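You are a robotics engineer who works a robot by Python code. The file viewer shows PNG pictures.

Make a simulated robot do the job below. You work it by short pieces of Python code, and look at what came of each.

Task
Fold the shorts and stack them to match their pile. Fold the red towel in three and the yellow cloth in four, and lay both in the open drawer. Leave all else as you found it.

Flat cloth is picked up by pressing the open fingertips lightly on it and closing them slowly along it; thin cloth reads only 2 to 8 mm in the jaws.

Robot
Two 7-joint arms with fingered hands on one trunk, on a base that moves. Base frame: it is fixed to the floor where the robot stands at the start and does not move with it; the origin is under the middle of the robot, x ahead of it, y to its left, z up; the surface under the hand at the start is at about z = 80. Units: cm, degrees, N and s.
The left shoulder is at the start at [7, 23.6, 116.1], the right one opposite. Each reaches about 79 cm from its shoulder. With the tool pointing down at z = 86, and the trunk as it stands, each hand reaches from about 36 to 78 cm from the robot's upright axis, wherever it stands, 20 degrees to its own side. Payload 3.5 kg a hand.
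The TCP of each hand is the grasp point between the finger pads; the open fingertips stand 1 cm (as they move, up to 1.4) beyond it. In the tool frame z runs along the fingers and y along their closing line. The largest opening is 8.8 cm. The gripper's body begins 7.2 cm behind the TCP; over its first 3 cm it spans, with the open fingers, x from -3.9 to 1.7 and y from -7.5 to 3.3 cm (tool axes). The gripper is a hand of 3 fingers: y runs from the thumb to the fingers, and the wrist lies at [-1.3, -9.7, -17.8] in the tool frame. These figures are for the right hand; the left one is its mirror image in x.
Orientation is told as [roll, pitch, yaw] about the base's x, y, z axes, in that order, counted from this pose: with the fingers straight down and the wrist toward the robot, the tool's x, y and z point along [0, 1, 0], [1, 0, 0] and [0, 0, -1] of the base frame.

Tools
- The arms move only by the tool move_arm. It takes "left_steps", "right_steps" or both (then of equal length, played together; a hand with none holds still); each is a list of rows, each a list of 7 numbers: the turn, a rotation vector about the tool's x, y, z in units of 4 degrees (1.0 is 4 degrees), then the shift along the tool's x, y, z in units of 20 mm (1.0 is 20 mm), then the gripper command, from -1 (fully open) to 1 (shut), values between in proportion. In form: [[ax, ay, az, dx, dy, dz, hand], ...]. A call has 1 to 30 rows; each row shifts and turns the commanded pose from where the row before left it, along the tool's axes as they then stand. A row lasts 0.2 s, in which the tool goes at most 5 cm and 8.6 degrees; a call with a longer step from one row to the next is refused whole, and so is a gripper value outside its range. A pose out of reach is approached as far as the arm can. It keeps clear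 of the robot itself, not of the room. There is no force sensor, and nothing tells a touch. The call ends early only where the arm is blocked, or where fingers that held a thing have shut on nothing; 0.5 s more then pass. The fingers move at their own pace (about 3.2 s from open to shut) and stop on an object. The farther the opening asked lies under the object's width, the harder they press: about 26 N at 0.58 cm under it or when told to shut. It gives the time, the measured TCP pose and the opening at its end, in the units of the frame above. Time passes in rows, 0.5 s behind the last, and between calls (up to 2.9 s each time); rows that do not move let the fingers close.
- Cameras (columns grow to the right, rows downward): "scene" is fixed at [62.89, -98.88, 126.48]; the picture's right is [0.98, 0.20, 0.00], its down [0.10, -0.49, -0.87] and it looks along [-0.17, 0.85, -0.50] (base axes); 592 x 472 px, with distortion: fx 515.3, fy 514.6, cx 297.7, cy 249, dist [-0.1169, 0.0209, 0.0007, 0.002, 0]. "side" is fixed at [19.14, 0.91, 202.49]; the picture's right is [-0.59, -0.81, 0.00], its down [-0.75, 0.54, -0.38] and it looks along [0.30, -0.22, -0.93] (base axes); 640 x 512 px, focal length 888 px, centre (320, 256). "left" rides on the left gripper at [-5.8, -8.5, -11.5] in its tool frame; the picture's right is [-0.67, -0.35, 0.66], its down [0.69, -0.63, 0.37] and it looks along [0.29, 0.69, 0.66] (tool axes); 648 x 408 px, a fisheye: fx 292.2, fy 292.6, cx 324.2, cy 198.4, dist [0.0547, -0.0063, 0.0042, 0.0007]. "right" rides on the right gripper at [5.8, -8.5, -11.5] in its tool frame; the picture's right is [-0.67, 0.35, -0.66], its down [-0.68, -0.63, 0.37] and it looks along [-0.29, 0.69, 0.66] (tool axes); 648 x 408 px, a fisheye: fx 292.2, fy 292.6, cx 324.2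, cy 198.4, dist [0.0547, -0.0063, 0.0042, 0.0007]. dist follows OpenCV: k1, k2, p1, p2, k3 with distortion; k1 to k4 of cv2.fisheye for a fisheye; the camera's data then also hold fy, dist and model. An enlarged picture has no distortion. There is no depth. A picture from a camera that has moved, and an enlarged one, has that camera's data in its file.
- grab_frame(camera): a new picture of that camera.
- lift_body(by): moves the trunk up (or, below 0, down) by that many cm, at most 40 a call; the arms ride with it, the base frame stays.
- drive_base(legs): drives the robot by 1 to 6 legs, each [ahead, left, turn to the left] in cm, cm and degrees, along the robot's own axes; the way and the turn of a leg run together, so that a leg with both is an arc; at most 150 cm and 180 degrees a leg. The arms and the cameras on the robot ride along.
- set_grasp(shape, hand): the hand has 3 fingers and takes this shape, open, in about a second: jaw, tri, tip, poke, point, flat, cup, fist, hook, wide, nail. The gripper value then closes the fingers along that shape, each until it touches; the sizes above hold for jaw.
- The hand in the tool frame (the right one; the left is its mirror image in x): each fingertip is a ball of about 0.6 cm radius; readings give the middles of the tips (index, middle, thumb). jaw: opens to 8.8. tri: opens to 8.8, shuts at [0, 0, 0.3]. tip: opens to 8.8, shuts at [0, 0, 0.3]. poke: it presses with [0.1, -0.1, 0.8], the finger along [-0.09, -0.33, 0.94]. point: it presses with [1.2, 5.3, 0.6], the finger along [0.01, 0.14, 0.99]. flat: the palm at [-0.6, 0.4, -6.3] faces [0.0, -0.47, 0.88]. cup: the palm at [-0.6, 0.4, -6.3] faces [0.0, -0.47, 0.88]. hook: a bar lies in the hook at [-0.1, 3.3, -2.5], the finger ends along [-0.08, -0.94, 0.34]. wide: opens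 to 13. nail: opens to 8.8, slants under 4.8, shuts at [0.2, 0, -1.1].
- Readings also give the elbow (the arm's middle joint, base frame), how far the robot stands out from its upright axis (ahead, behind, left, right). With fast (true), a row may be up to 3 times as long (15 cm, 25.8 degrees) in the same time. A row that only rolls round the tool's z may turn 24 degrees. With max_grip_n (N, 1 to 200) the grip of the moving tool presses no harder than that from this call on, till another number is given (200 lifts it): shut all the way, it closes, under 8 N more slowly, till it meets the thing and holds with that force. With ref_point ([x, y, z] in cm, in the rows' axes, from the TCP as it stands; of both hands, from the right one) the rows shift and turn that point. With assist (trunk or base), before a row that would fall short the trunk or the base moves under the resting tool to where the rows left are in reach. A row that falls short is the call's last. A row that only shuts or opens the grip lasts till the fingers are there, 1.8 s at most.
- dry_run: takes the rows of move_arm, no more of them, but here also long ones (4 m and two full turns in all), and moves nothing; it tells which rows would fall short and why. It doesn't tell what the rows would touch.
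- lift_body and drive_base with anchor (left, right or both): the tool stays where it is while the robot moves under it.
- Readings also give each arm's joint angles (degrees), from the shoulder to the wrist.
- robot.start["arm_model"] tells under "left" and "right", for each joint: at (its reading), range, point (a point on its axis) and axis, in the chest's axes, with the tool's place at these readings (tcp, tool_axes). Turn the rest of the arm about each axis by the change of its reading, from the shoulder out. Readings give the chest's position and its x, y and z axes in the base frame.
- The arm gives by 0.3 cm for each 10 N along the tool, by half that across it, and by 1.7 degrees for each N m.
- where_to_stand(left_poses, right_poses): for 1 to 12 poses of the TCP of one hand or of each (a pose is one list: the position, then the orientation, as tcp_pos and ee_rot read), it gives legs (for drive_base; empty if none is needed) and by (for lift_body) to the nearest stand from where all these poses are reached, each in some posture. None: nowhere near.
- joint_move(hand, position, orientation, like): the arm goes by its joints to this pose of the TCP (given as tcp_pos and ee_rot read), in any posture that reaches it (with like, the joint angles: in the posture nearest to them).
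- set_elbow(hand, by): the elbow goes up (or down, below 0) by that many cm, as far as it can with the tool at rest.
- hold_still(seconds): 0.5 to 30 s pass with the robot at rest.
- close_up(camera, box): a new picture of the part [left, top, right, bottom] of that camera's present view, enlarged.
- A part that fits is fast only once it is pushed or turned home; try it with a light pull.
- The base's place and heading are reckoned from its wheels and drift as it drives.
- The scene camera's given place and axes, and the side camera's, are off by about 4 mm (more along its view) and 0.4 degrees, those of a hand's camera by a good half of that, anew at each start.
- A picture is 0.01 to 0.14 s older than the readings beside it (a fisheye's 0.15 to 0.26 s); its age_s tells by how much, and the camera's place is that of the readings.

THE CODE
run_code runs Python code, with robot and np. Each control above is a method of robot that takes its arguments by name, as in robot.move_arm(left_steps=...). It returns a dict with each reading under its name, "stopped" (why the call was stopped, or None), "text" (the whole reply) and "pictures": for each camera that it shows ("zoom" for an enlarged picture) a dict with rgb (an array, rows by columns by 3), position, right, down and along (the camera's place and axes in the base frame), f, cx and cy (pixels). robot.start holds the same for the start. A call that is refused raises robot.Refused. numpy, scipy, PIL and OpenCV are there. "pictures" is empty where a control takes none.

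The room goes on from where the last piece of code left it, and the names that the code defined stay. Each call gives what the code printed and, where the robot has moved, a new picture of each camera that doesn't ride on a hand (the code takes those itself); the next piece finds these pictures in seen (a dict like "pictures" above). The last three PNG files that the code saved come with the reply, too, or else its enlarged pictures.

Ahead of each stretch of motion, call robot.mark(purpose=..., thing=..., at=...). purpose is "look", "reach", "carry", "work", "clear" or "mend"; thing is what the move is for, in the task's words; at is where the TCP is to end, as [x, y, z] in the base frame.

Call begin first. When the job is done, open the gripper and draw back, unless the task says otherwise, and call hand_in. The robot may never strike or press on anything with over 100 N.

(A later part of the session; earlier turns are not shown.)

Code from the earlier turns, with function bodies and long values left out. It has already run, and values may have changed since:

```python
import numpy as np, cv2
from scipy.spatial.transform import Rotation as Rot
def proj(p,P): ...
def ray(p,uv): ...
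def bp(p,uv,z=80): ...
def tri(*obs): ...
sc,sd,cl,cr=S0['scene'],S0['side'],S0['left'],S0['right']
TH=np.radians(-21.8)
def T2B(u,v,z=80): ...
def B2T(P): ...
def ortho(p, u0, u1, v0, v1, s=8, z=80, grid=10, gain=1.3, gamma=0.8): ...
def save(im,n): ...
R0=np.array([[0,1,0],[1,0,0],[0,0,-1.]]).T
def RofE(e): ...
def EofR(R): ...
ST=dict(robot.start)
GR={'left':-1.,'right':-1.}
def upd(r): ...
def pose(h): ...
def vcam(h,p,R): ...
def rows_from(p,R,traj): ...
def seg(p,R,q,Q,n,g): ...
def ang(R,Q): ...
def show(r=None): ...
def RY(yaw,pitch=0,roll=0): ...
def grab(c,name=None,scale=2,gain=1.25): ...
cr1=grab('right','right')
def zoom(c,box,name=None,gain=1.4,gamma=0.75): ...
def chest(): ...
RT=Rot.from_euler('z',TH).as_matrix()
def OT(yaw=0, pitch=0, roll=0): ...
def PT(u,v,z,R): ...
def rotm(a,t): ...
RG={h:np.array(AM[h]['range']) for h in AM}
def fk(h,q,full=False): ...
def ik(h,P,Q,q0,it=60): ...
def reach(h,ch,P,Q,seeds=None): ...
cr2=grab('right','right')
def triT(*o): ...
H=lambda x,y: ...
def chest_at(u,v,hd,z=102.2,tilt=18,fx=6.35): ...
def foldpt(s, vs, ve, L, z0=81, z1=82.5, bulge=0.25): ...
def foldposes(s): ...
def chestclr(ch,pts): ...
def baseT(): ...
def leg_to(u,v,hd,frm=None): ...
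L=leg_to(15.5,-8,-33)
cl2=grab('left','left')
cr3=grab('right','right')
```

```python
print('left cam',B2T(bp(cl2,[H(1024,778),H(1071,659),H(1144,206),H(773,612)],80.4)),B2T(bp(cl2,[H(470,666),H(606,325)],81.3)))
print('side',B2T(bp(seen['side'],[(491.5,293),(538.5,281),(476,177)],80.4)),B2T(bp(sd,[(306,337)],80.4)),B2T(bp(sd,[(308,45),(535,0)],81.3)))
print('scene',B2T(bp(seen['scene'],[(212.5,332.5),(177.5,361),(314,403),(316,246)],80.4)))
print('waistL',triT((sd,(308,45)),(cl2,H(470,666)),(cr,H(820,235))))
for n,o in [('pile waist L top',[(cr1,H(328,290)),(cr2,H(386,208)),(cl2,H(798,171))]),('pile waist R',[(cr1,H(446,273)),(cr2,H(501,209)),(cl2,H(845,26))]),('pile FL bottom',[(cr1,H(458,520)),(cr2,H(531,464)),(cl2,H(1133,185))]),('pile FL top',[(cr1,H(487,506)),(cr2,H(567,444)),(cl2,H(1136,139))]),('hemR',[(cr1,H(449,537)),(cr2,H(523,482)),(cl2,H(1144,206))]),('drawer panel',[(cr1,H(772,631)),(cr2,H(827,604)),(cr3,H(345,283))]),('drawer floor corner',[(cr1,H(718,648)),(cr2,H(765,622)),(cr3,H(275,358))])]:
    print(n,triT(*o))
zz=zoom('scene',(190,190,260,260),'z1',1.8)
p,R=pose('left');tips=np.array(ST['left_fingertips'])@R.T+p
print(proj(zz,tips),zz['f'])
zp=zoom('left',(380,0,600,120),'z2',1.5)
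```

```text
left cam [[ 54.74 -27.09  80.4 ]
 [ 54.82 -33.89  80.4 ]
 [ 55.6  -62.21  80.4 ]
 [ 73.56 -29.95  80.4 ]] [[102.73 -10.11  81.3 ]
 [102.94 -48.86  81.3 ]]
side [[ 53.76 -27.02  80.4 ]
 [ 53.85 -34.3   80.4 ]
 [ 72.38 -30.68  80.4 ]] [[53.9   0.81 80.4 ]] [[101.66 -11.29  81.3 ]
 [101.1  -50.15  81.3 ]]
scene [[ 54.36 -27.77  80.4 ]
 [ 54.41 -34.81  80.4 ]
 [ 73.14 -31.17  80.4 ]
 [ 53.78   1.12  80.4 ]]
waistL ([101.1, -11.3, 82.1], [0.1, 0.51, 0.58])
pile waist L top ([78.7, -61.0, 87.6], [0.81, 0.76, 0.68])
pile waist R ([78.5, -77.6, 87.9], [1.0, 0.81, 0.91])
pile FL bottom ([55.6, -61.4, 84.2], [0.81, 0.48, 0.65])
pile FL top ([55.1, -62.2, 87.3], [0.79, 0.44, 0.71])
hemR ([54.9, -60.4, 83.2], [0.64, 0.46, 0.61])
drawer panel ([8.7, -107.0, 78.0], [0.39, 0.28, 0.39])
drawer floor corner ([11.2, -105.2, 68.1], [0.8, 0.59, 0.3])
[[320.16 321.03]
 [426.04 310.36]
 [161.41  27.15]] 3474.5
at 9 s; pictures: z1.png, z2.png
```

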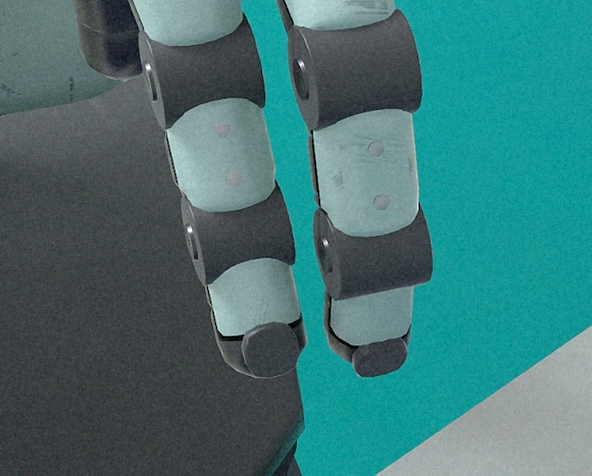

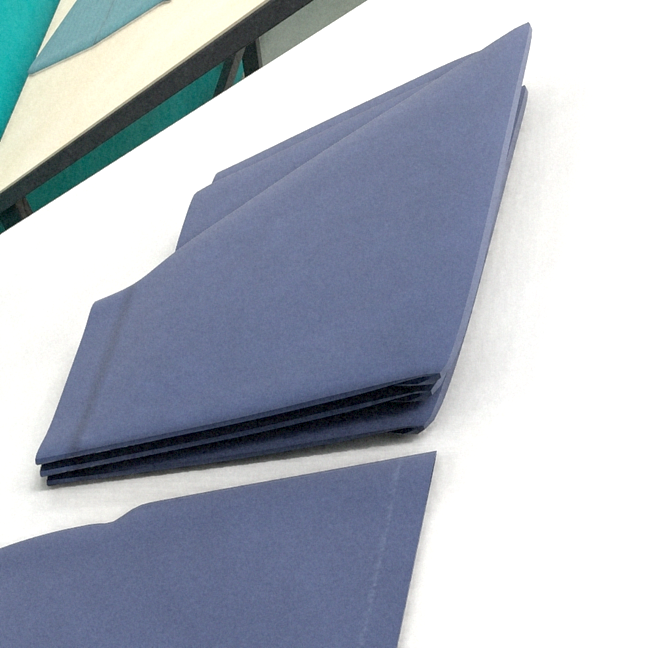

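```python
from scipy.interpolate import PchipInterpolator
CMD={}
def sync(h=None):
    for k in ([h] if h else('left','right')): CMD[k]=pose(k)
def W(h):
    p,R=CMD[h];e=Rot.from_matrix(RT.T@R@R0.T).as_euler('xyz',degrees=True)
    return np.r_[B2T(p),e[2],e[1],e[0],GR[h]]
def g_of(op): return 1-2*op/8.8
def plan(left=None,right=None,ts=None,step=4.0,rot=7.5,ease=True,n=None,lin=False):
    sp={}
    for h,w in(('left',left),('right',right)):
        if w is None: continue
        w=np.array([W(h)]+[list(x) for x in w],float)
        w[0,3]+=360*np.round((w[1,3]-w[0,3])/360)
        sp[h]=w
    m=max(len(w) for w in sp.values())
    def dist(w): return np.maximum(np.linalg.norm(np.diff(w[:,:3],axis=0),axis=1)/step,np.linalg.norm(np.diff(w[:,3:6],axis=0),axis=1)/rot)+1e-3
    same=all(len(w)==m for w in sp.values())
    F={}
    for h,w in sp.items():
        d=np.max([dist(x) for x in sp.values()],axis=0) if same else dist(w)
        t=np.r_[0,np.cumsum(d)];t/=t[-1]
        F[h]=(lambda s,t=t,w=w:np.array([np.interp(s,t,w[:,i]) for i in range(7)]).T) if lin else PchipInterpolator(t,w)
    s=np.linspace(0,1,801);c=np.zeros(800)
    for h in F:
        x=F[h](s);Rs=Rot.from_euler('xyz',x[:,[5,4,3]],degrees=True)
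        c=np.maximum(c,np.maximum(np.linalg.norm(np.diff(x[:,:3],axis=0),axis=1)/step,np.degrees((Rs[:-1].inv()*Rs[1:]).magnitude())/rot))
    c=np.r_[0,np.cumsum(c+1e-7)];tot=c[-1]
    if n is None:
        n=max(1,int(np.ceil(tot+(1 if ease and tot>1.5 else 0))))
    wts=np.ones(n)
    if ease and n>2: wts[0]=wts[-1]=.5
    ss=np.interp(np.cumsum(wts)/wts.sum()*tot,c,s)
    return {h:[(T2B(x[0],x[1],x[2]),OT(x[3],x[4],x[5]),float(x[6])) for x in F[h](ss)] for h in F}
def dry(tr):
    n=len(next(iter(tr.values())));k=int(np.ceil(n/30))
    idx=list(range(n-1,-1,-k))[::-1]
    r=robot.dry_run(**{h+'_steps':rows_from(*CMD[h],[t[i] for i in idx]) for h,t in tr.items()})
    print(n,'rows:',' | '.join(l for l in r['text'].split('\n') if 'fingertips' not in l));return 'every row is in reach' in r['text']
def run(tr,**kw):
    n=len(next(iter(tr.values())));k=int(np.ceil(n/30));b=np.linspace(0,n,k+1).round().astype(int)
    for i,j in zip(b[:-1],b[1:]):
        r=upd(robot.move_arm(**{h+'_steps':rows_from(*CMD[h],t[i:j]) for h,t in tr.items()},**kw))
        for h,t in tr.items(): CMD[h]=t[j-1][:2];GR[h]=t[j-1][2]
        if r['stopped']:
            print('STOPPED',r['stopped']);sync();break
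    return r
def brief():
    for h in('left','right'):
        p,R=pose(h);print(h,'cmd',W(h).round(1),'err',(B2T(p)-B2T(CMD[h][0])).round(2),round(ang(R,CMD[h][1]),1),'open',ST[h+'_opening'],'J',np.round(ST[h+'_joint angles']).astype(int),'elb',B2T(ST[h+'_elbow']).round())
def tipsT(h):
    p,R=pose(h);return B2T(np.array(ST[h+'_fingertips'])@R.T+p)
def mark(purpose,thing,u,v,z): robot.mark(purpose=purpose,thing=thing,at=T2B(u,v,z).round(1).tolist())
sync();print(W('left'),W('right'))
g7=g_of(7)
tr=plan(left=[(80,-27,101,-55,0,10,-1),(94,-16,95,-80,0,25,-.8),(99,-12.3,89,-90,0,30,g7),(99.5,-12.3,86,-90,0,30,g7)],
        right=[(42,-64,102,-60,-6,0,-1),(56,-40,97,10,0,0,-.8),(57.5,-8,90,75,0,0,g7),(57.5,-1,86,85,0,0,g7)])
dry(tr)
```

```text
[ 63.95 -34.76 104.55 -33.2    0.     0.1   -1.  ] [  14.    -72.85  103.1  -128.1   -17.9     0.2    -1.  ]
31 rows: right hand would fall short: row 10, 11, 12, 13, 14, 15, 16 (row 10: joint 2 at its end (1 is at the shoulder); short by 5.4 cm and 12.0 degrees; the last pose is in reach with the trunk moved by 5.0 cm; with assist the robot looks for a place from which the rows are in reach)
at 9 s; pictures: scene, side
```

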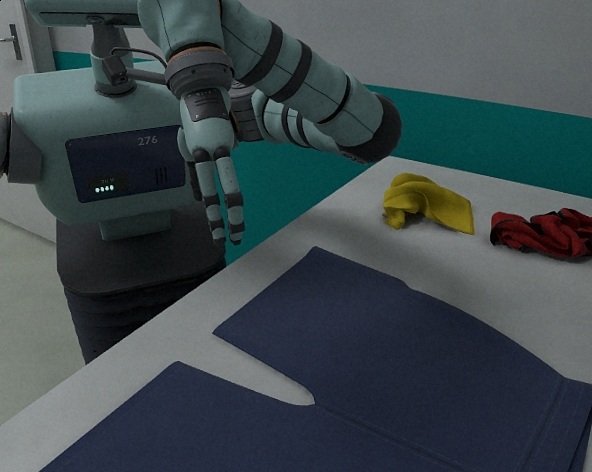

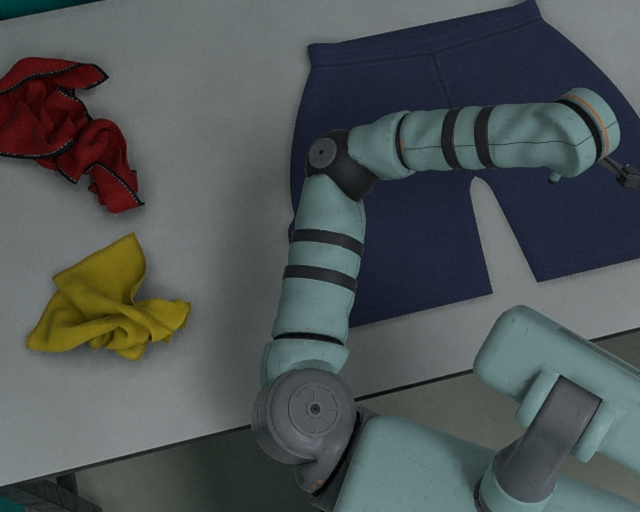

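```python
def simj(h,t,ch=None,q=None,every=3):
    ch=ch or chest();q=np.array(ST[h+'_joint angles']) if q is None else q
    for i,(P,Q,g) in enumerate(t):
        q,e,pts=ik(h,ch[1].T@(P-ch[0]),ch[1].T@Q,q)
        if i%every==0 or i==len(t)-1: print(i,B2T(P).round(),q.round(),round(e,1),B2T(pts[3]@ch[1].T+ch[0]).round())
    return q
simj('right',tr['right'])
for yaw,pit,rol,u,v in[(85,0,0,57.5,-1),(60,0,0,57.5,-1),(45,0,20,57.5,-1),(0,0,30,58,-1),(70,0,20,57.5,-1),(0,0,0,57.5,-1)]:
    t=plan(left=[(80,-27,101,-55,0,10,-1),(94,-16,95,-80,0,25,-.8),(99,-12.3,89,-90,0,30,g7),(99.5,-12.3,86,-90,0,30,g7)],
        right=[(42,-64,96,-60,-6,0,-1),(58,-42,90,yaw*.3,0,rol/2,-.8),(u,v-10,87,yaw*.9,pit,rol,g7),(u,v,82,yaw,pit,rol,g7)])
    print(yaw,rol,end=' ');dry(t)
```

```text
0 [ 16. -73. 103.] [  46.  145.  -30.  124.  120. -110.  148.] 0.0 [ -2. -48. 124.]
3 [ 26. -71. 103.] [  37.  132.   -8.  122.  118. -111.  139.] 0.0 [ -0. -54. 121.]
6 [ 35. -68. 103.] [ 13. 130.  20. 117. 113. -98. 122.] 0.0 [  3. -56. 120.]
9 [ 42. -64. 102.] [ -1. 134.  33. 113. 111. -79. 100.] 0.0 [  7. -56. 121.]
12 [ 48. -58. 101.] [-12. 140.  43. 109. 113. -63.  79.] 0.0 [ 10. -55. 122.]
15 [ 53. -50.  99.] [-29. 145.  63. 106. 116. -58.  62.] 0.0 [ 15. -56. 120.]
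18 [ 56. -41.  97.] [-46. 145.  83. 108. 112. -55.  49.] 4.0 [ 18. -59. 114.]
21 [ 57. -32.  95.] [-46. 145.  83. 113. 112. -42.  32.] 9.8 [ 18. -59. 113.]
24 [ 57. -21.  93.] [-46. 145.  83. 118. 111. -31.  18.] 18.3 [ 18. -59. 113.]
27 [ 57. -10.  91.] [-46. 145.  83. 122. 106. -23.   8.] 28.7 [ 18. -59. 113.]
30 [57. -1. 86.] [-49. 145.  83. 126.  99. -19.   5.] 36.7 [ 18. -60. 112.]
85 0 33 rows: right hand would fall short: row 10, 11, 12, 13, 14, 15, 16, 17 (row 10: joint 2 at its end (1 is at the shoulder); short by 1.9 cm and 6.0 degrees; another posture of the arm reaches the last pose; with assist the robot looks for a place from which the rows are in reach)
60 0 32 rows: right hand would fall short: row 10, 11, 12, 13, 14, 15, 16 (row 10: joint 2 at its end (1 is at the shoulder); short by 6.1 cm and 14.0 degrees; another posture of the arm reaches the last pose; with assist the robot looks for a place from which the rows are in reach)
45 20 31 rows: right hand would fall short: row 10, 11, 12, 13, 14, 15, 16 (row 10: joint 2 at its end (1 is at the shoulder); short by 4.1 cm and 9.0 degrees; another posture of the arm reaches the last pose; with assist the robot looks for a place from which the rows are in reach)
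0 30 30 rows: right hand would fall short: row 18, 19, 20, 21, 22, 23, 24, 25, 26, 27, 28, 29, 30 (row 18: joint 2 at its end (1 is at the shoulder); short by 3.2 cm and 5.0 degrees; another posture of the arm reaches the last pose; with assist the robot looks for a place from which the rows are in reach)
70 20 32 rows: right hand would fall short: row 10, 11, 12, 13, 14, 15, 16 (row 10: joint 1, 2 at its end (1 is at the shoulder); short by 5.4 cm and 14.0 degrees; another posture of the arm reaches the last pose; with assist the robot looks for a place from which the rows are in reach)
0 0 30 rows: right hand would fall short: row 17, 18, 19, 20, 21, 22, 23, 24, 25, 26, 27, 28, 29, 30 (row 17: joint 2 at its end (1 is at the shoulder); short by 1.6 cm and 3.0 degrees; no clear posture reaches the last pose from here; it does with the base 0.0 cm ahead and 10.0 to the left; it does with the tool turned by [28.0, -11.0, 0.0] degrees about the base axes; with assist the robot looks for a place from which the rows are in reach)
at 9 s; pictures: scene, side
```

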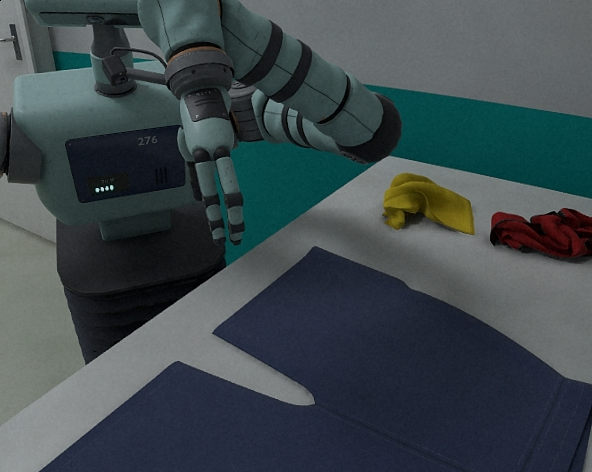

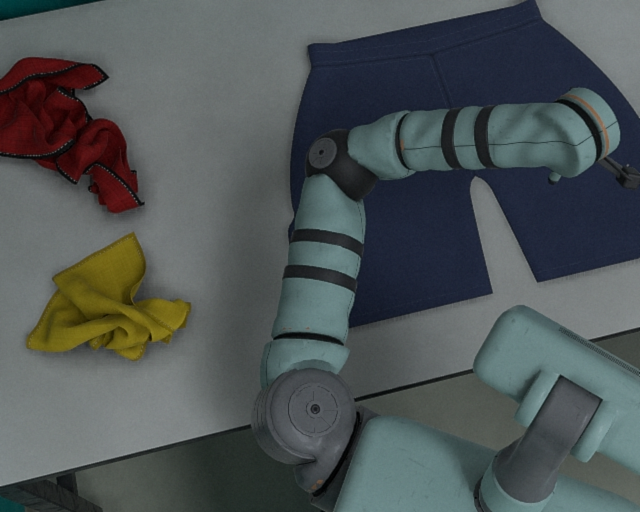

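```python
ch=chest()
def postures(h,P,Q,ch=None,n=40,seed=0):
    ch=ch or chest();rng=np.random.default_rng(seed);out=[]
    for k in range(n):
        s=np.array([80,30,-20,80,90,-100,60])+rng.normal(size=7)*[35,30,50,20,50,45,60]
        q,e,pts=ik(h,ch[1].T@(P-ch[0]),ch[1].T@Q,np.clip(s,RG[h][:,0]+3,RG[h][:,1]-3))
        if e<.06: out.append((q,B2T(pts[3]@ch[1].T+ch[0]),np.minimum(q-RG[h][:,0],RG[h][:,1]-q).min()))
    return sorted(out,key=lambda x:x[1][2])
for q,el,m in postures('right',T2B(57.5,-3,88),OT(85)): print(q.round(),el.round(),round(m))
```

```text
[  86.  -21.  -32.   74.   98. -118.   10.] [ 40. -29.  91.] 2
[  86.  -21.  -32.   74.   98. -118.   10.] [ 40. -29.  91.] 2
[  86.  -21.  -32.   74.   98. -118.   10.] [ 40. -29.  91.] 2
[  86.  -21.  -32.   74.   98. -118.   10.] [ 40. -29.  91.] 2
[  86.  -21.  -32.   74.   98. -118.   10.] [ 40. -29.  91.] 2
[  86.  -21.  -32.   74.   98. -118.   10.] [ 40. -29.  91.] 2
[  86.  -21.  -32.   74.   98. -118.   10.] [ 40. -29.  91.] 2
[  86.  -21.  -32.   74.   98. -118.   10.] [ 40. -29.  91.] 2
[  86.  -21.  -32.   74.   98. -118.   10.] [ 40. -29.  91.] 2
[  86.  -21.  -32.   74.   98. -118.   10.] [ 40. -29.  91.] 2
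[  86.  -21.  -32.   74.   98. -118.   10.] [ 40. -29.  91.] 2
[  86.  -21.  -32.   74.   98. -118.   10.] [ 40. -29.  91.] 2
[  86.  -21.  -32.   74.   98. -118.   10.] [ 40. -29.  91.] 2
[  86.  -21.  -32.   74.   98. -118.   10.] [ 40. -29.  91.] 2
[  86.  -21.  -32.   74.   98. -118.   10.] [ 40. -29.  91.] 2
[  86.  -21.  -32.   74.   98. -118.   10.] [ 40. -29.  91.] 2
[  95.  -11.  -44.   75.  105. -101.    7.] [ 42. -33.  94.] 12
[ 97.  -9. -47.  75. 107. -97.   6.] [ 42. -34.  95.] 14
[ 98.  -9. -48.  75. 108. -96.   5.] [ 42. -34.  95.] 14
[103.  -4. -55.  75. 112. -87.   3.] [ 43. -36.  98.] 19
[105.  -3. -58.  75. 115. -83.   1.] [ 43. -36.  99.] 20
[107.  -2. -60.  75. 116. -81.   0.] [ 43. -36. 100.] 21
[109.  -1. -62.  75. 118. -78.  -1.] [ 43. -37. 101.] 22
[113.   1. -67.  75. 122. -72.  -4.] [ 43. -37. 103.] 24
[113.   1. -67.  75. 122. -72.  -4.] [ 43. -37. 103.] 24
[120.   4. -76.  75. 130. -63. -10.] [ 43. -37. 107.] 27
[120.   4. -76.  76. 131. -62. -10.] [ 43. -37. 107.] 27
at 9 s; pictures: none, as the robot has not moved
```

```python
def jpath(h,q1,q0=None,ch=None,n=9):
    ch=ch or chest();q0=np.array(ST[h+'_joint angles']) if q0 is None else q0
    for t in np.linspace(0,1,n):
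        P,Q,pts,_=fk(h,q0+(np.array(q1)-q0)*t,True);w=lambda x:B2T(x@ch[1].T+ch[0]).round()
        print(round(t,2),'tcp',w(P),'wrist',w(pts[5]),'elb',w(pts[3]))
qR=np.array([110,-1,-63,75,119,-76,-2.])
jpath('right',qR)
trL=plan(left=[(80,-27,101,-55,0,10,-1),(94,-16,95,-80,0,25,-.8),(99,-12.3,89,-90,0,30,g7),(99.5,-12.3,86,-90,0,30,g7)])
simj('left',trL['left']);dry(trL)
```

```text
0.0 tcp [ 14. -73. 103.] wrist [ 22. -60. 117.] elb [ -3. -47. 125.]
0.12 tcp [ 21. -73.  96.] wrist [ 24. -64. 114.] elb [ -3. -54. 118.]
0.25 tcp [ 30. -71.  91.] wrist [ 28. -67. 111.] elb [  0. -60. 111.]
0.38 tcp [ 40. -65.  88.] wrist [ 36. -66. 108.] elb [  7. -64. 106.]
0.5 tcp [ 49. -57.  87.] wrist [ 44. -62. 106.] elb [ 16. -64. 101.]
0.62 tcp [ 57. -45.  87.] wrist [ 52. -53. 105.] elb [ 25. -61.  99.]
0.75 tcp [ 61. -31.  88.] wrist [ 58. -41. 106.] elb [ 34. -55.  99.]
0.88 tcp [ 62. -17.  89.] wrist [ 60. -27. 106.] elb [ 40. -47. 100.]
1.0 tcp [57. -2. 88.] wrist [ 58. -12. 106.] elb [ 43. -36. 102.]
0 [ 66. -34. 104.] [ 103.   37.  -35.   98.  120. -154.  125.] 0.0 [ 66.  -6. 105.]
3 [ 76. -29. 102.] [  88.   29.   -7.   92.  103. -162.   87.] 0.0 [65. -7. 96.]
6 [ 85. -23.  99.] [  82.   26.   11.   84.   78. -144.   33.] 0.0 [65. -6. 93.]
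9 [ 93. -17.  96.] [  76.   35.   17.   75.   74. -122.  -10.] 0.0 [66. -0. 92.]
12 [ 99. -12.  88.] [  71.   39.   22.   58.   72. -103.  -47.] 0.0 [66.  3. 91.]
13 [100. -12.  86.] [  70.   38.   22.   57.   71. -100.  -50.] 0.0 [66.  3. 91.]
14 rows: every row is in reach
at 9 s; pictures: scene, side
```

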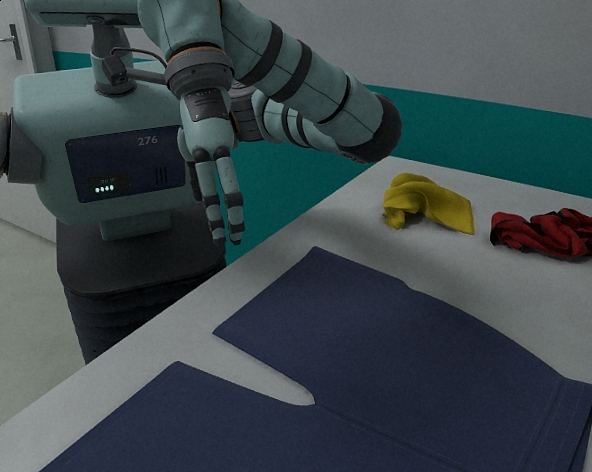

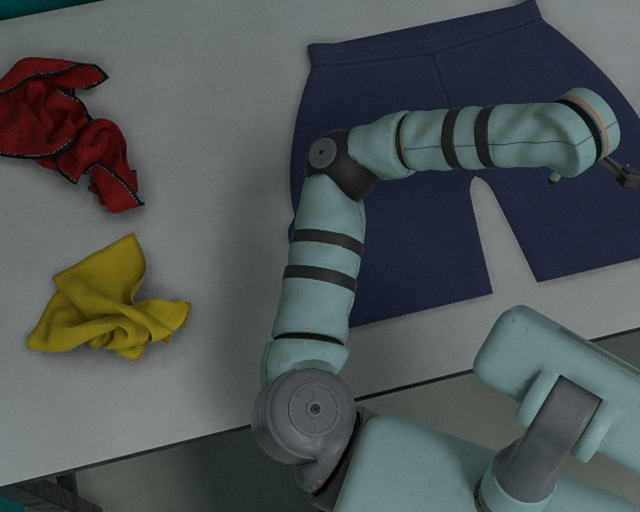

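```python
mark('reach','the shorts: left waistband corner',99.5,-12.3,86)
run(trL);brief();print(ST['left_fingertips'],tipsT('left'))
cl3=grab('left','left')
```

```text
left cmd [ 99.5 -12.3  86.  -90.    0.   30.   -0.6] err [-0.03  0.05  0.19] 0.2 open 7.06 J [ 68  48   5  58  84 -91 -46] elb [66.  7. 92.]
right cmd [  14.   -72.9  103.1 -128.1  -17.9    0.2   -1. ] err [ 0.12  0.   -0.03] 0.1 open 8.78 J [  47  147  -33  125  120 -110  149] elb [ -3. -47. 124.]
[[-0.56, 4.13, 0.34], [0.94, 4.1, 0.27], [0.02, -4.18, 0.35]] [[ 99.15 -16.37  85.61]
 [100.42 -16.35  86.42]
 [ 99.66  -8.06  85.9 ]]
at 13 s; pictures: scene, side, left.png
```

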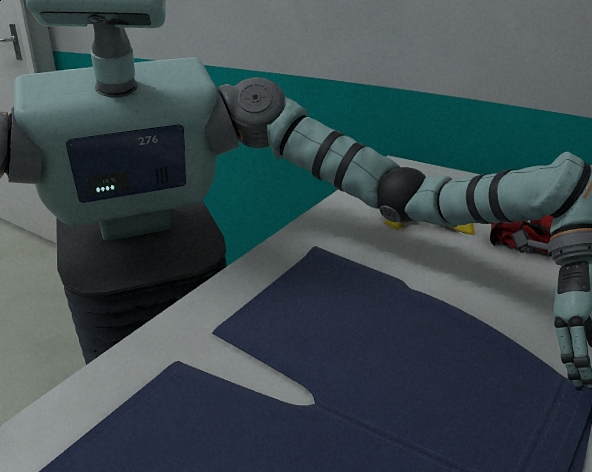

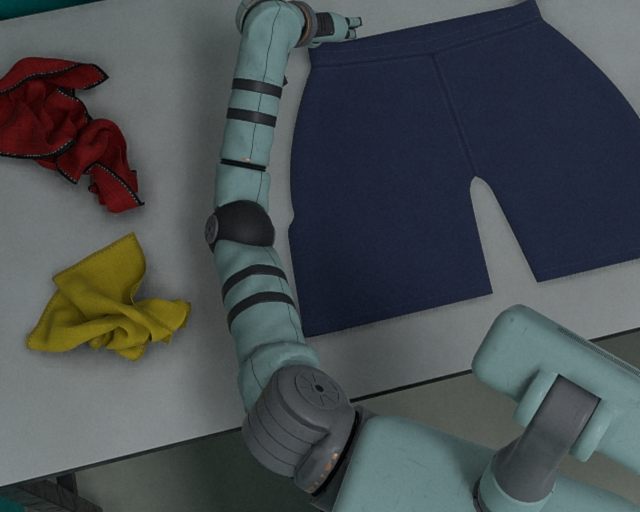

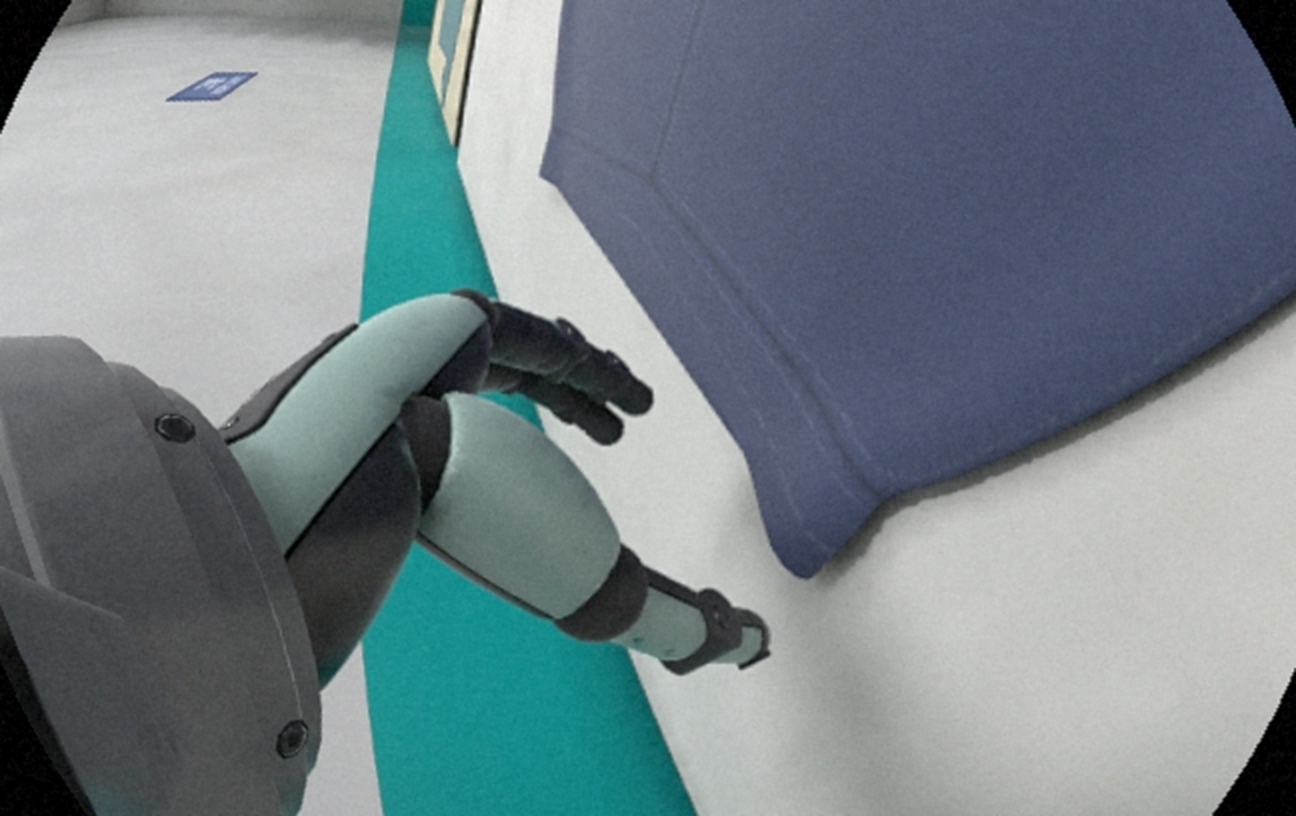

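```python
mark('reach','the shorts: left hem corner',57.5,-5,88)
upd(robot.set_elbow(hand='left',by=9));brief()
P=T2B(57.5,-5,88);Q=OT(85)
r=upd(robot.joint_move(hand='right',position=P.tolist(),orientation=EofR(Q).tolist(),like=qR.tolist()));print(r['stopped']);sync('right');brief()
cr4=grab('right','right')
save(ortho(cl3,90,110,-25,0,30,z=80.6,grid=2),'o1')
save(ortho(cr4,45,70,-15,10,30,z=80.5,grid=2),'o2')
```

```text
left cmd [ 99.5 -12.3  86.  -90.    0.   30.   -0.6] err [-0.01  0.09  0.2 ] 0.2 open 7.06 J [ 78  70 -47  59 115 -61 -51] elb [ 67.  13. 100.]
right cmd [  14.   -72.9  103.1 -128.1  -17.9    0.2   -1. ] err [ 0.11  0.01 -0.03] 0.1 open 8.78 J [  47  147  -33  125  120 -110  149] elb [ -3. -47. 124.]
None
left cmd [ 99.5 -12.3  86.  -90.    0.   30.   -0.6] err [0.07 0.17 0.1 ] 0.2 open 7.06 J [ 78  70 -47  60 115 -61 -51] elb [ 67.  13. 100.]
right cmd [57.5 -5.  88.  84.9 -0.1  0.  -1. ] err [0. 0. 0.] 0.0 open 8.78 J [110   4 -65  80 120 -75  -2] elb [ 43. -39. 102.]
at 19 s; pictures: scene, side, right.png, o1.png, o2.png
```

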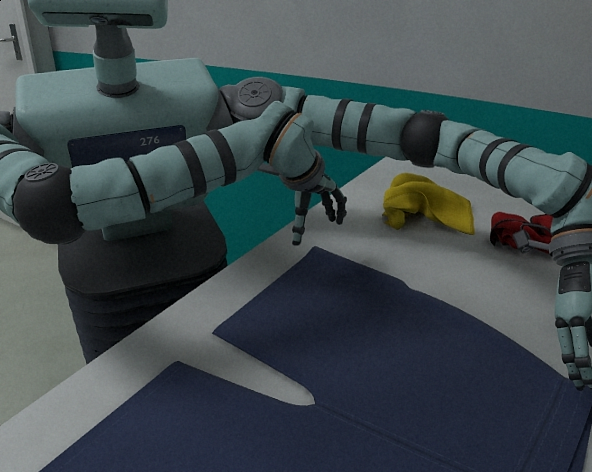

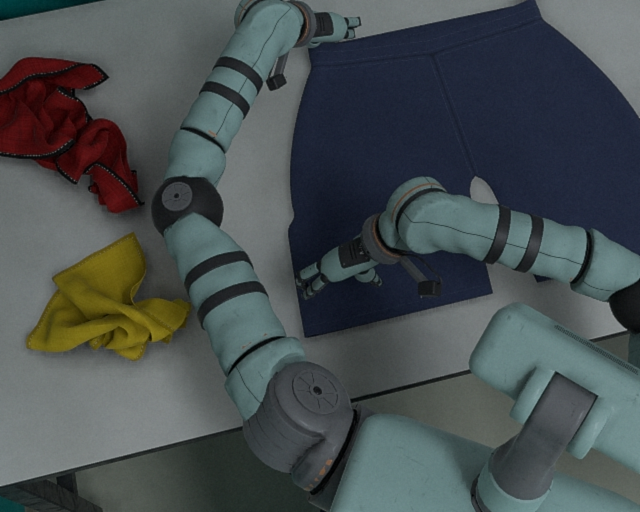

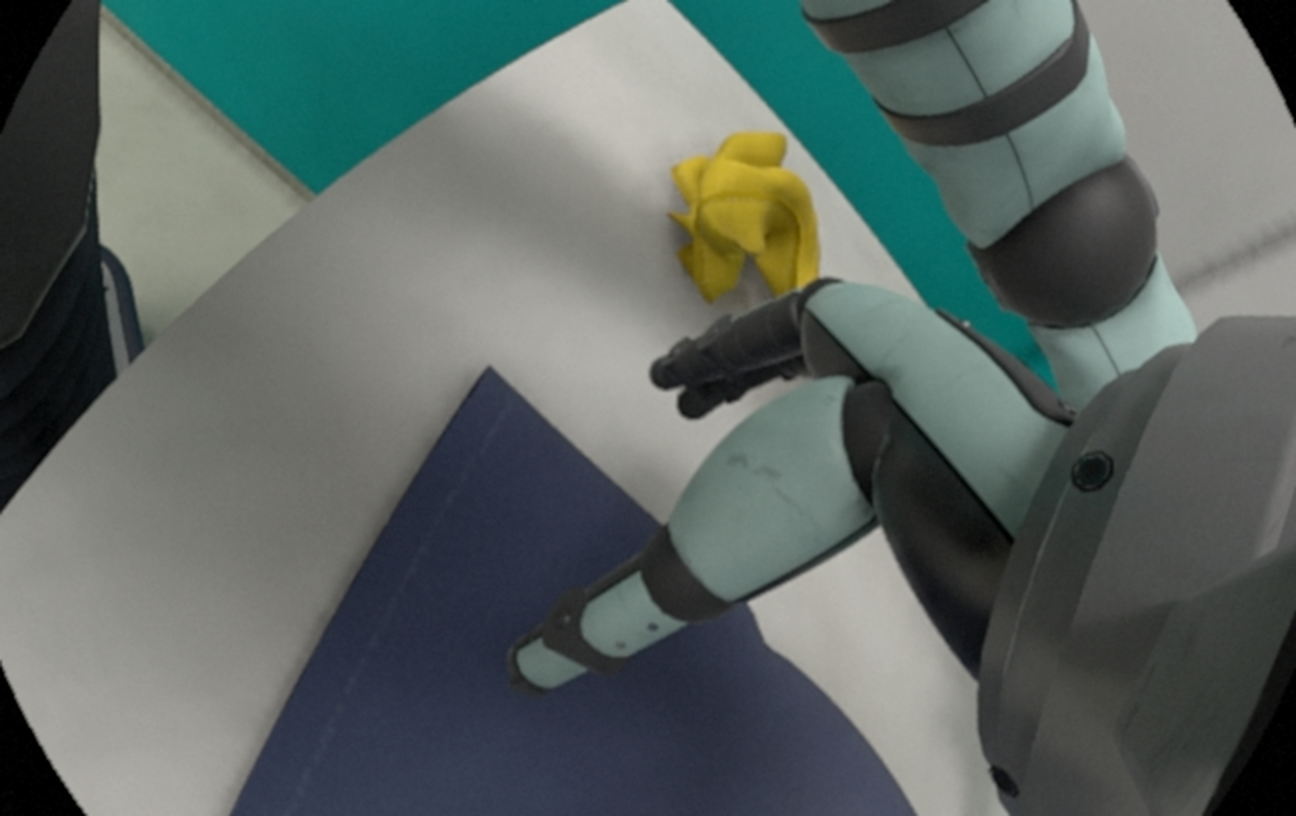

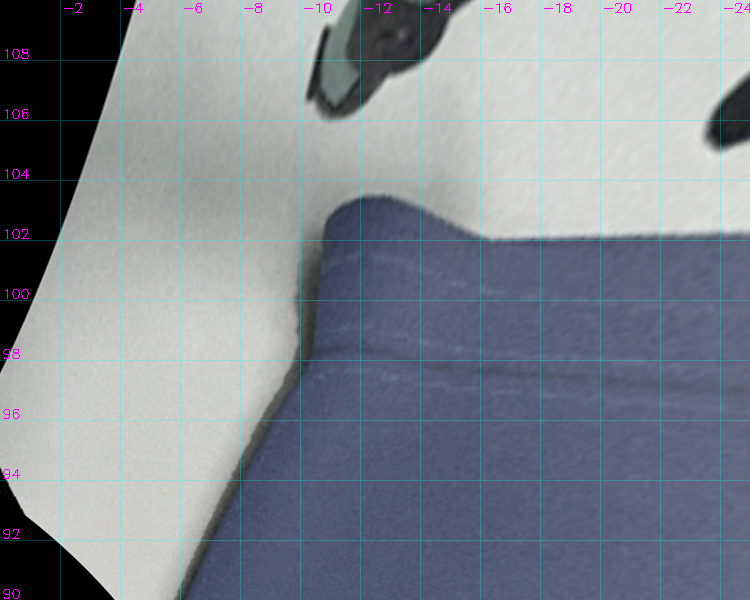

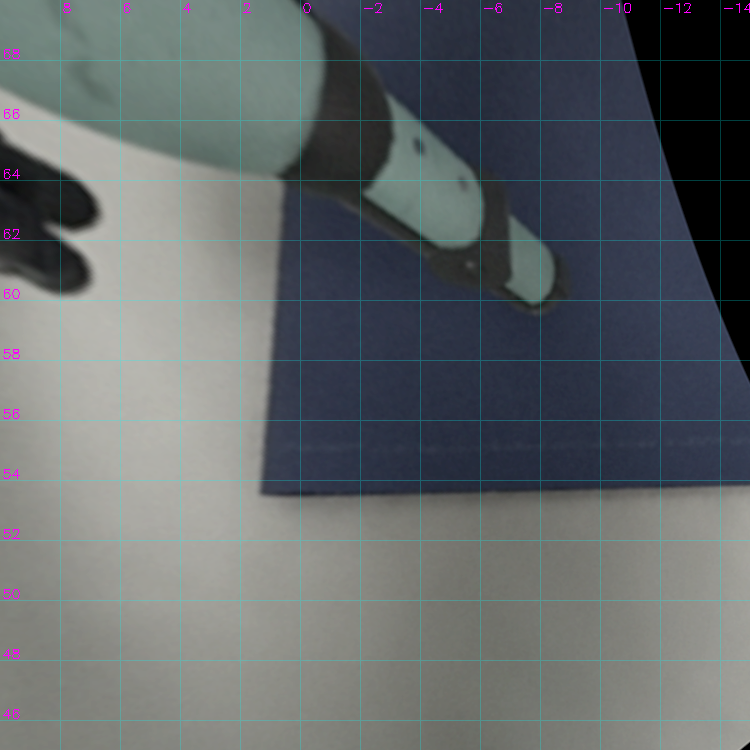

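```python
g58=g_of(5.8)
mark('reach','the shorts: left side seam',56.5,-0.4,80.9)
tr=plan(left=[(99.5,-11.8,83.5,-90,-3,21,g58),(99.5,-11.8,81.6,-90,-3,20,g58)],right=[(56.6,-0.6,83.5,87,2,0,g58),(56.6,-0.4,81.6,87,2.5,0,g58)],step=1.6)
if dry(tr):
    run(tr);brief();print(tipsT('left'),tipsT('right'))
    tr=plan(left=[(99.5,-11.8,80.8,-90,-3,20,g58)],right=[(56.6,-0.4,80.8,87,2.5,0,g58)],n=2)
    run(tr);brief();print(tipsT('left'),tipsT('right'),ST['left_fingertips'],ST['right_fingertips'])
    a=grab('left','left');b=grab('right','right')
```

```text
7 rows: right hand would fall short: row 5 (row 5: the arm would meet the robot's body; short by 1.3 cm and 0.0 degrees; the last pose is in reach with the trunk moved by 5.0 cm; with assist the robot looks for a place from which the rows are in reach)
at 19 s; pictures: scene, side
```

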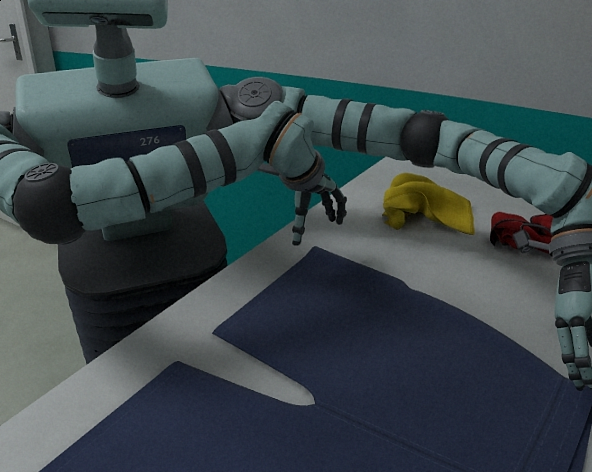

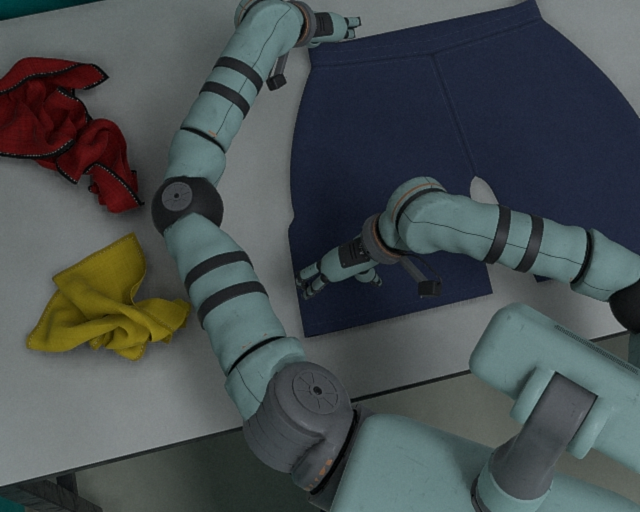

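```python
for yaw,pit,rol in [(87,2.5,10),(87,2.5,20),(75,2.5,15),(100,2.5,0),(100,2.5,10),(87,2.5,-15),(87,-5,0),(70,2.5,0)]:
    tr=plan(left=[(99.5,-11.8,83.5,-90,-3,21,g58),(99.5,-11.8,80.6,-90,-3,20,g58)],right=[(56.8,-0.6,83.5,yaw,pit,rol,g58),(56.8,-0.4,80.6,yaw,pit,rol,g58)],step=1.6)
    print(yaw,pit,rol,end=' ');dry(tr)
```

```text
87 2.5 10 8 rows: right hand would fall short: row 3, 4, 5 (row 3: the arm would meet the robot's body; short by 0.3 cm and 1.0 degrees; no clear posture reaches the last pose from here; it does with the base 7.1 cm ahead and 7.1 to the left; it does with the tool turned by [13.0, -6.0, -3.0] degrees about the base axes; with assist the robot looks for a place from which the rows are in reach)
87 2.5 20 8 rows: right hand would fall short: row 3, 4, 5, 6 (row 3: the arm would meet the robot's body; short by 1.1 cm and 4.0 degrees; no clear posture reaches the last pose from here; it does with the base 7.1 cm ahead and 7.1 to the left; it does with the tool turned by [13.0, -6.0, -5.0] degrees about the base axes; with assist the robot looks for a place from which the rows are in reach)
75 2.5 15 8 rows: right hand would fall short: row 4, 5 (row 4: the arm would meet the robot's body; short by 0.9 cm and 3.0 degrees; no clear posture reaches the last pose from here; it does with the base 7.1 cm ahead and 7.1 to the left; it does with the tool turned by [14.0, 2.0, -3.0] degrees about the base axes; with assist the robot looks for a place from which the rows are in reach)
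100 2.5 0 8 rows: right hand would fall short: row 4, 5 (row 4: the arm would meet the robot's body; short by 1.4 cm and 3.0 degrees; no clear posture reaches the last pose from here; it does with the base 7.1 cm ahead and 7.1 to the left; it does with the tool turned by [15.0, -3.0, 0.0] degrees about the base axes; with assist the robot looks for a place from which the rows are in reach)
100 2.5 10 8 rows: right hand would fall short: row 3, 4, 5, 6 (row 3: the arm would meet the robot's body; short by 1.2 cm and 4.0 degrees; no clear posture reaches the last pose from here; it does with the base 7.1 cm ahead and 7.1 to the left; it does with the tool turned by [8.0, -13.0, -1.0] degrees about the base axes; with assist the robot looks for a place from which the rows are in reach)
87 2.5 -15 8 rows: every row is in reach
87 -5 0 8 rows: every row is in reach
70 2.5 0 8 rows: every row is in reach
at 19 s; pictures: scene, side
```

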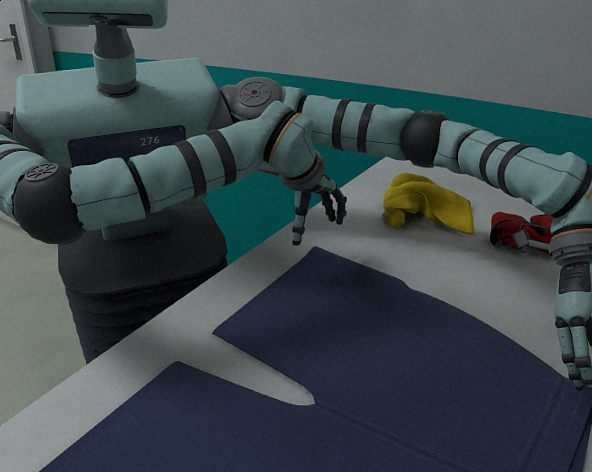

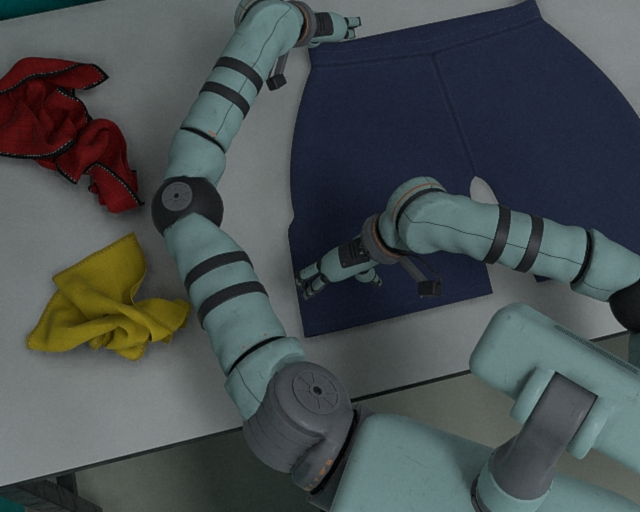

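```python
tr=plan(left=[(99.5,-11.8,83.5,-90,-3,21,g58),(99.5,-11.8,80.8,-90,-3,20,g58)],right=[(56.7,-0.6,83.5,83,1,-9,g58),(56.7,-0.4,80.8,83,1.5,-10,g58)],step=1.4)
if dry(tr):
    run(tr);brief();print(tipsT('left'),tipsT('right'),ST['left_fingertips'],ST['right_fingertips'])
    a=grab('left','left');b=grab('right','right')
```

```text
8 rows: every row is in reach
left cmd [ 99.5 -11.8  80.8 -90.   -3.   20.   -0.3] err [0.03 0.1  0.35] 0.2 open 5.85 J [ 77  62 -44  43 125 -69 -58] elb [68. 10. 98.]
right cmd [ 56.7  -0.4  80.8  83.    1.5 -10.   -0.3] err [-0.1  -0.04  0.33] 0.4 open 5.66 J [112  -1 -78  83 100 -57   4] elb [ 43. -36. 102.]
[[ 99.18 -15.08  80.85]
 [100.46 -15.23  81.36]
 [ 99.84  -8.11  80.73]] [[56.58  2.8  80.69]
 [57.92  2.96 80.72]
 [56.24 -3.96 80.93]] [[-0.5, 3.36, 0.32], [0.88, 3.53, 0.3], [0.21, -3.61, 0.32]] [[0.46, 3.23, 0.3], [-0.83, 3.54, 0.49], [-0.01, -3.53, 0.28]]
at 21 s; pictures: scene, side, left.png, right.png
```

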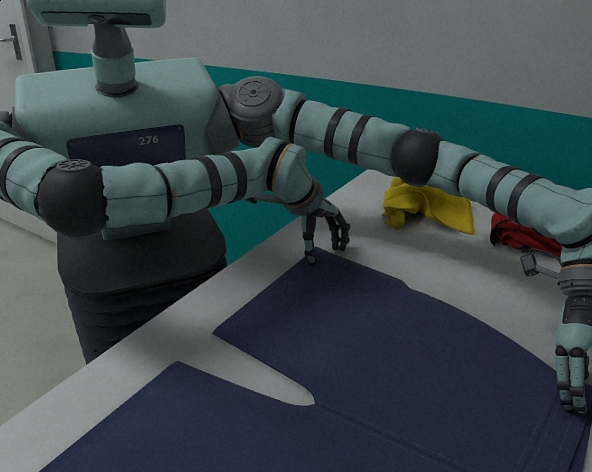

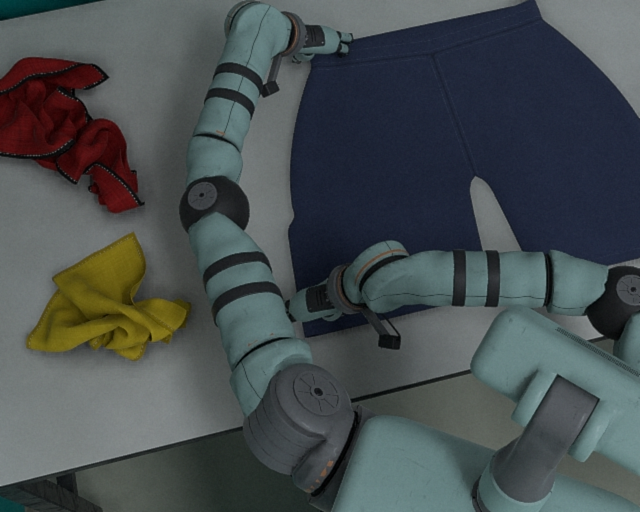

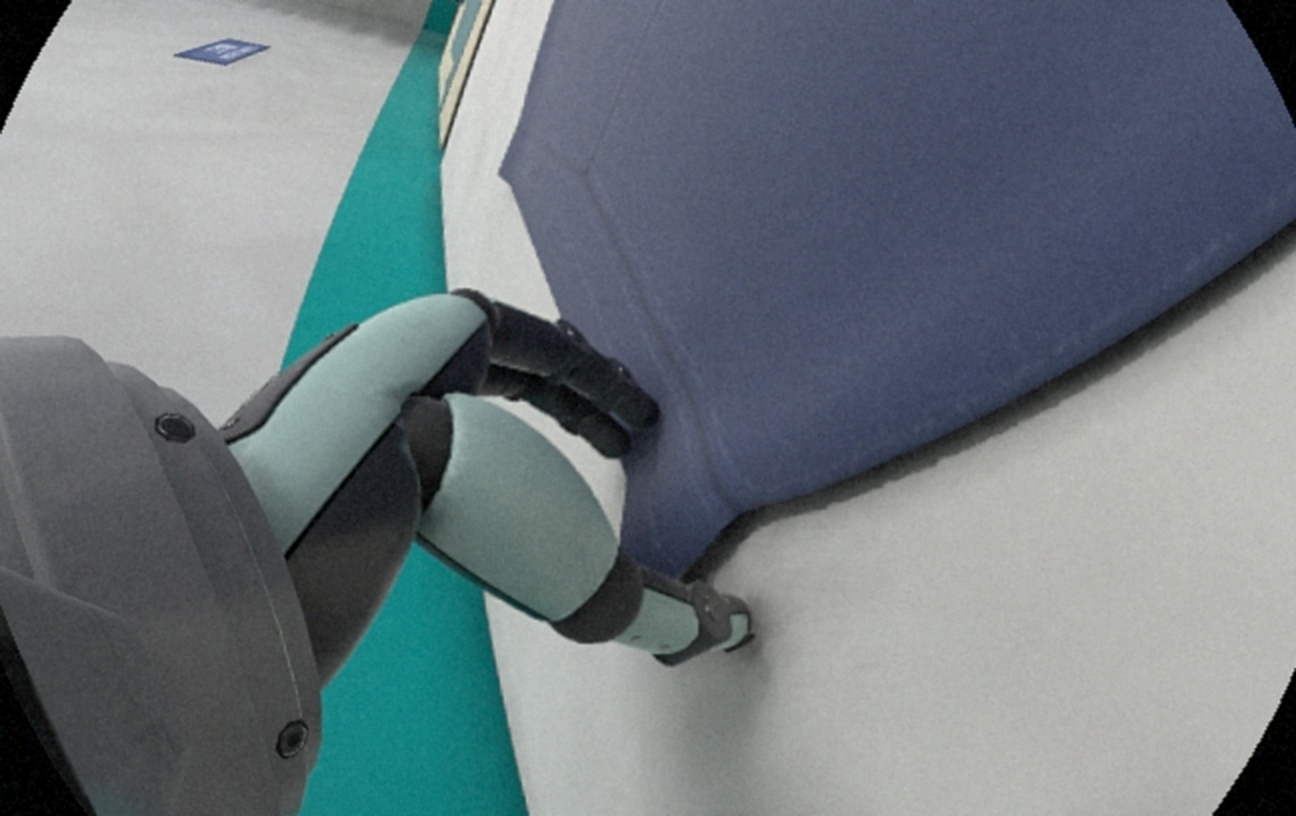

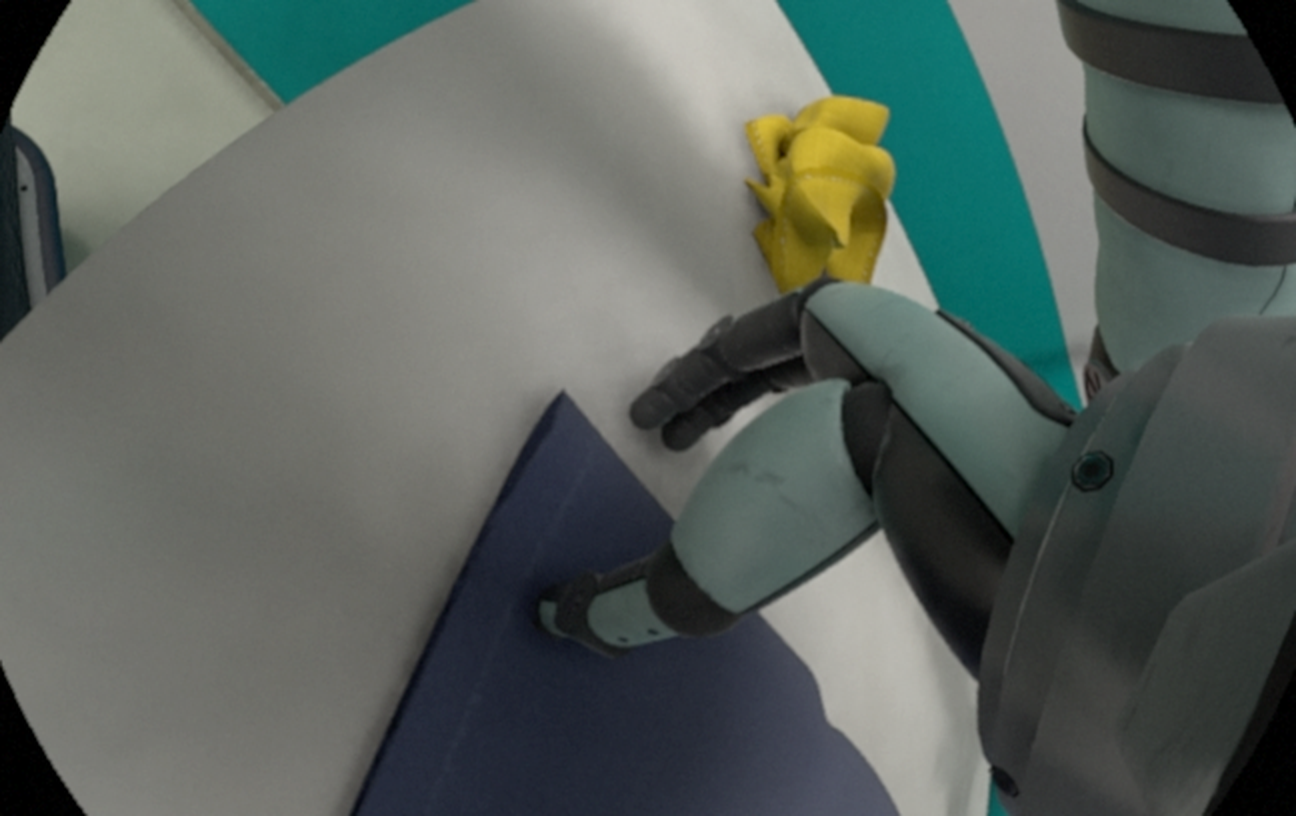

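```python
def close_tr(n=12,shift={},dz={},to=1.0,hold=2):
    tr={}
    for h,s in shift.items():
        p,R=CMD[h];y=R[:,1].copy();y[2]=0;y/=np.linalg.norm(y);g0=GR[h]
        tr[h]=[(p+y*s*t+np.array([0,0,dz.get(h,0)*t]),R,g0+(to-g0)*t) for t in list(np.arange(1,n+1)/n)+[1]*hold]
    return tr
mark('reach','the shorts: pinch the left side seam',56.4,-2.8,80.8)
tr=close_tr(13,{'left':2.2,'right':-2.2})
t1={h:t[:6] for h,t in tr.items()};t2={h:t[6:] for h,t in tr.items()}
run(t1);brief();print(tipsT('left'),tipsT('right'),ST['left_fingertips'],ST['right_fingertips'])
a=grab('left');b=grab('right')
save(np.hstack([a['rgb'][120:380,220:480],b['rgb'][120:380,200:460]]).repeat(2,0).repeat(2,1),'mid')
e=[(pose(h)[0]-CMD[h][0])[2] for h in('left','right')]
if min(e)>0.1:
    run(t2);brief();print(tipsT('left'),tipsT('right'))
    zoom('left',(250,150,450,350),'z1',1.6);zoom('right',(200,150,400,350),'z2',1.8)
```

```text
left cmd [ 99.5 -12.8  80.8 -90.   -3.   20.    0.3] err [ 0.1  -0.    0.29] 0.4 open 2.42 J [ 78  61 -44  42 124 -68 -58] elb [68.  9. 98.]
right cmd [ 56.6  -1.4  80.8  83.    1.5 -10.    0.3] err [-0.02 -0.01  0.01] 0.3 open 2.38 J [111   0 -78  85 100 -57   4] elb [ 43. -37. 102.]
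[[ 99.27 -14.03  80.86]
 [100.46 -14.39  81.49]
 [ 99.29 -12.45  81.24]] [[56.21 -0.49 80.7 ]
 [57.7   0.17 80.8 ]
 [56.3  -1.67 81.08]] [[-0.41, 1.2, 0.17], [0.91, 1.59, 0.01], [-0.23, -0.36, -0.27]] [[0.47, 0.88, 0.01], [-0.93, 1.71, 0.13], [0.18, -0.29, -0.3]]
at 23 s; pictures: scene, side, mid.png
```

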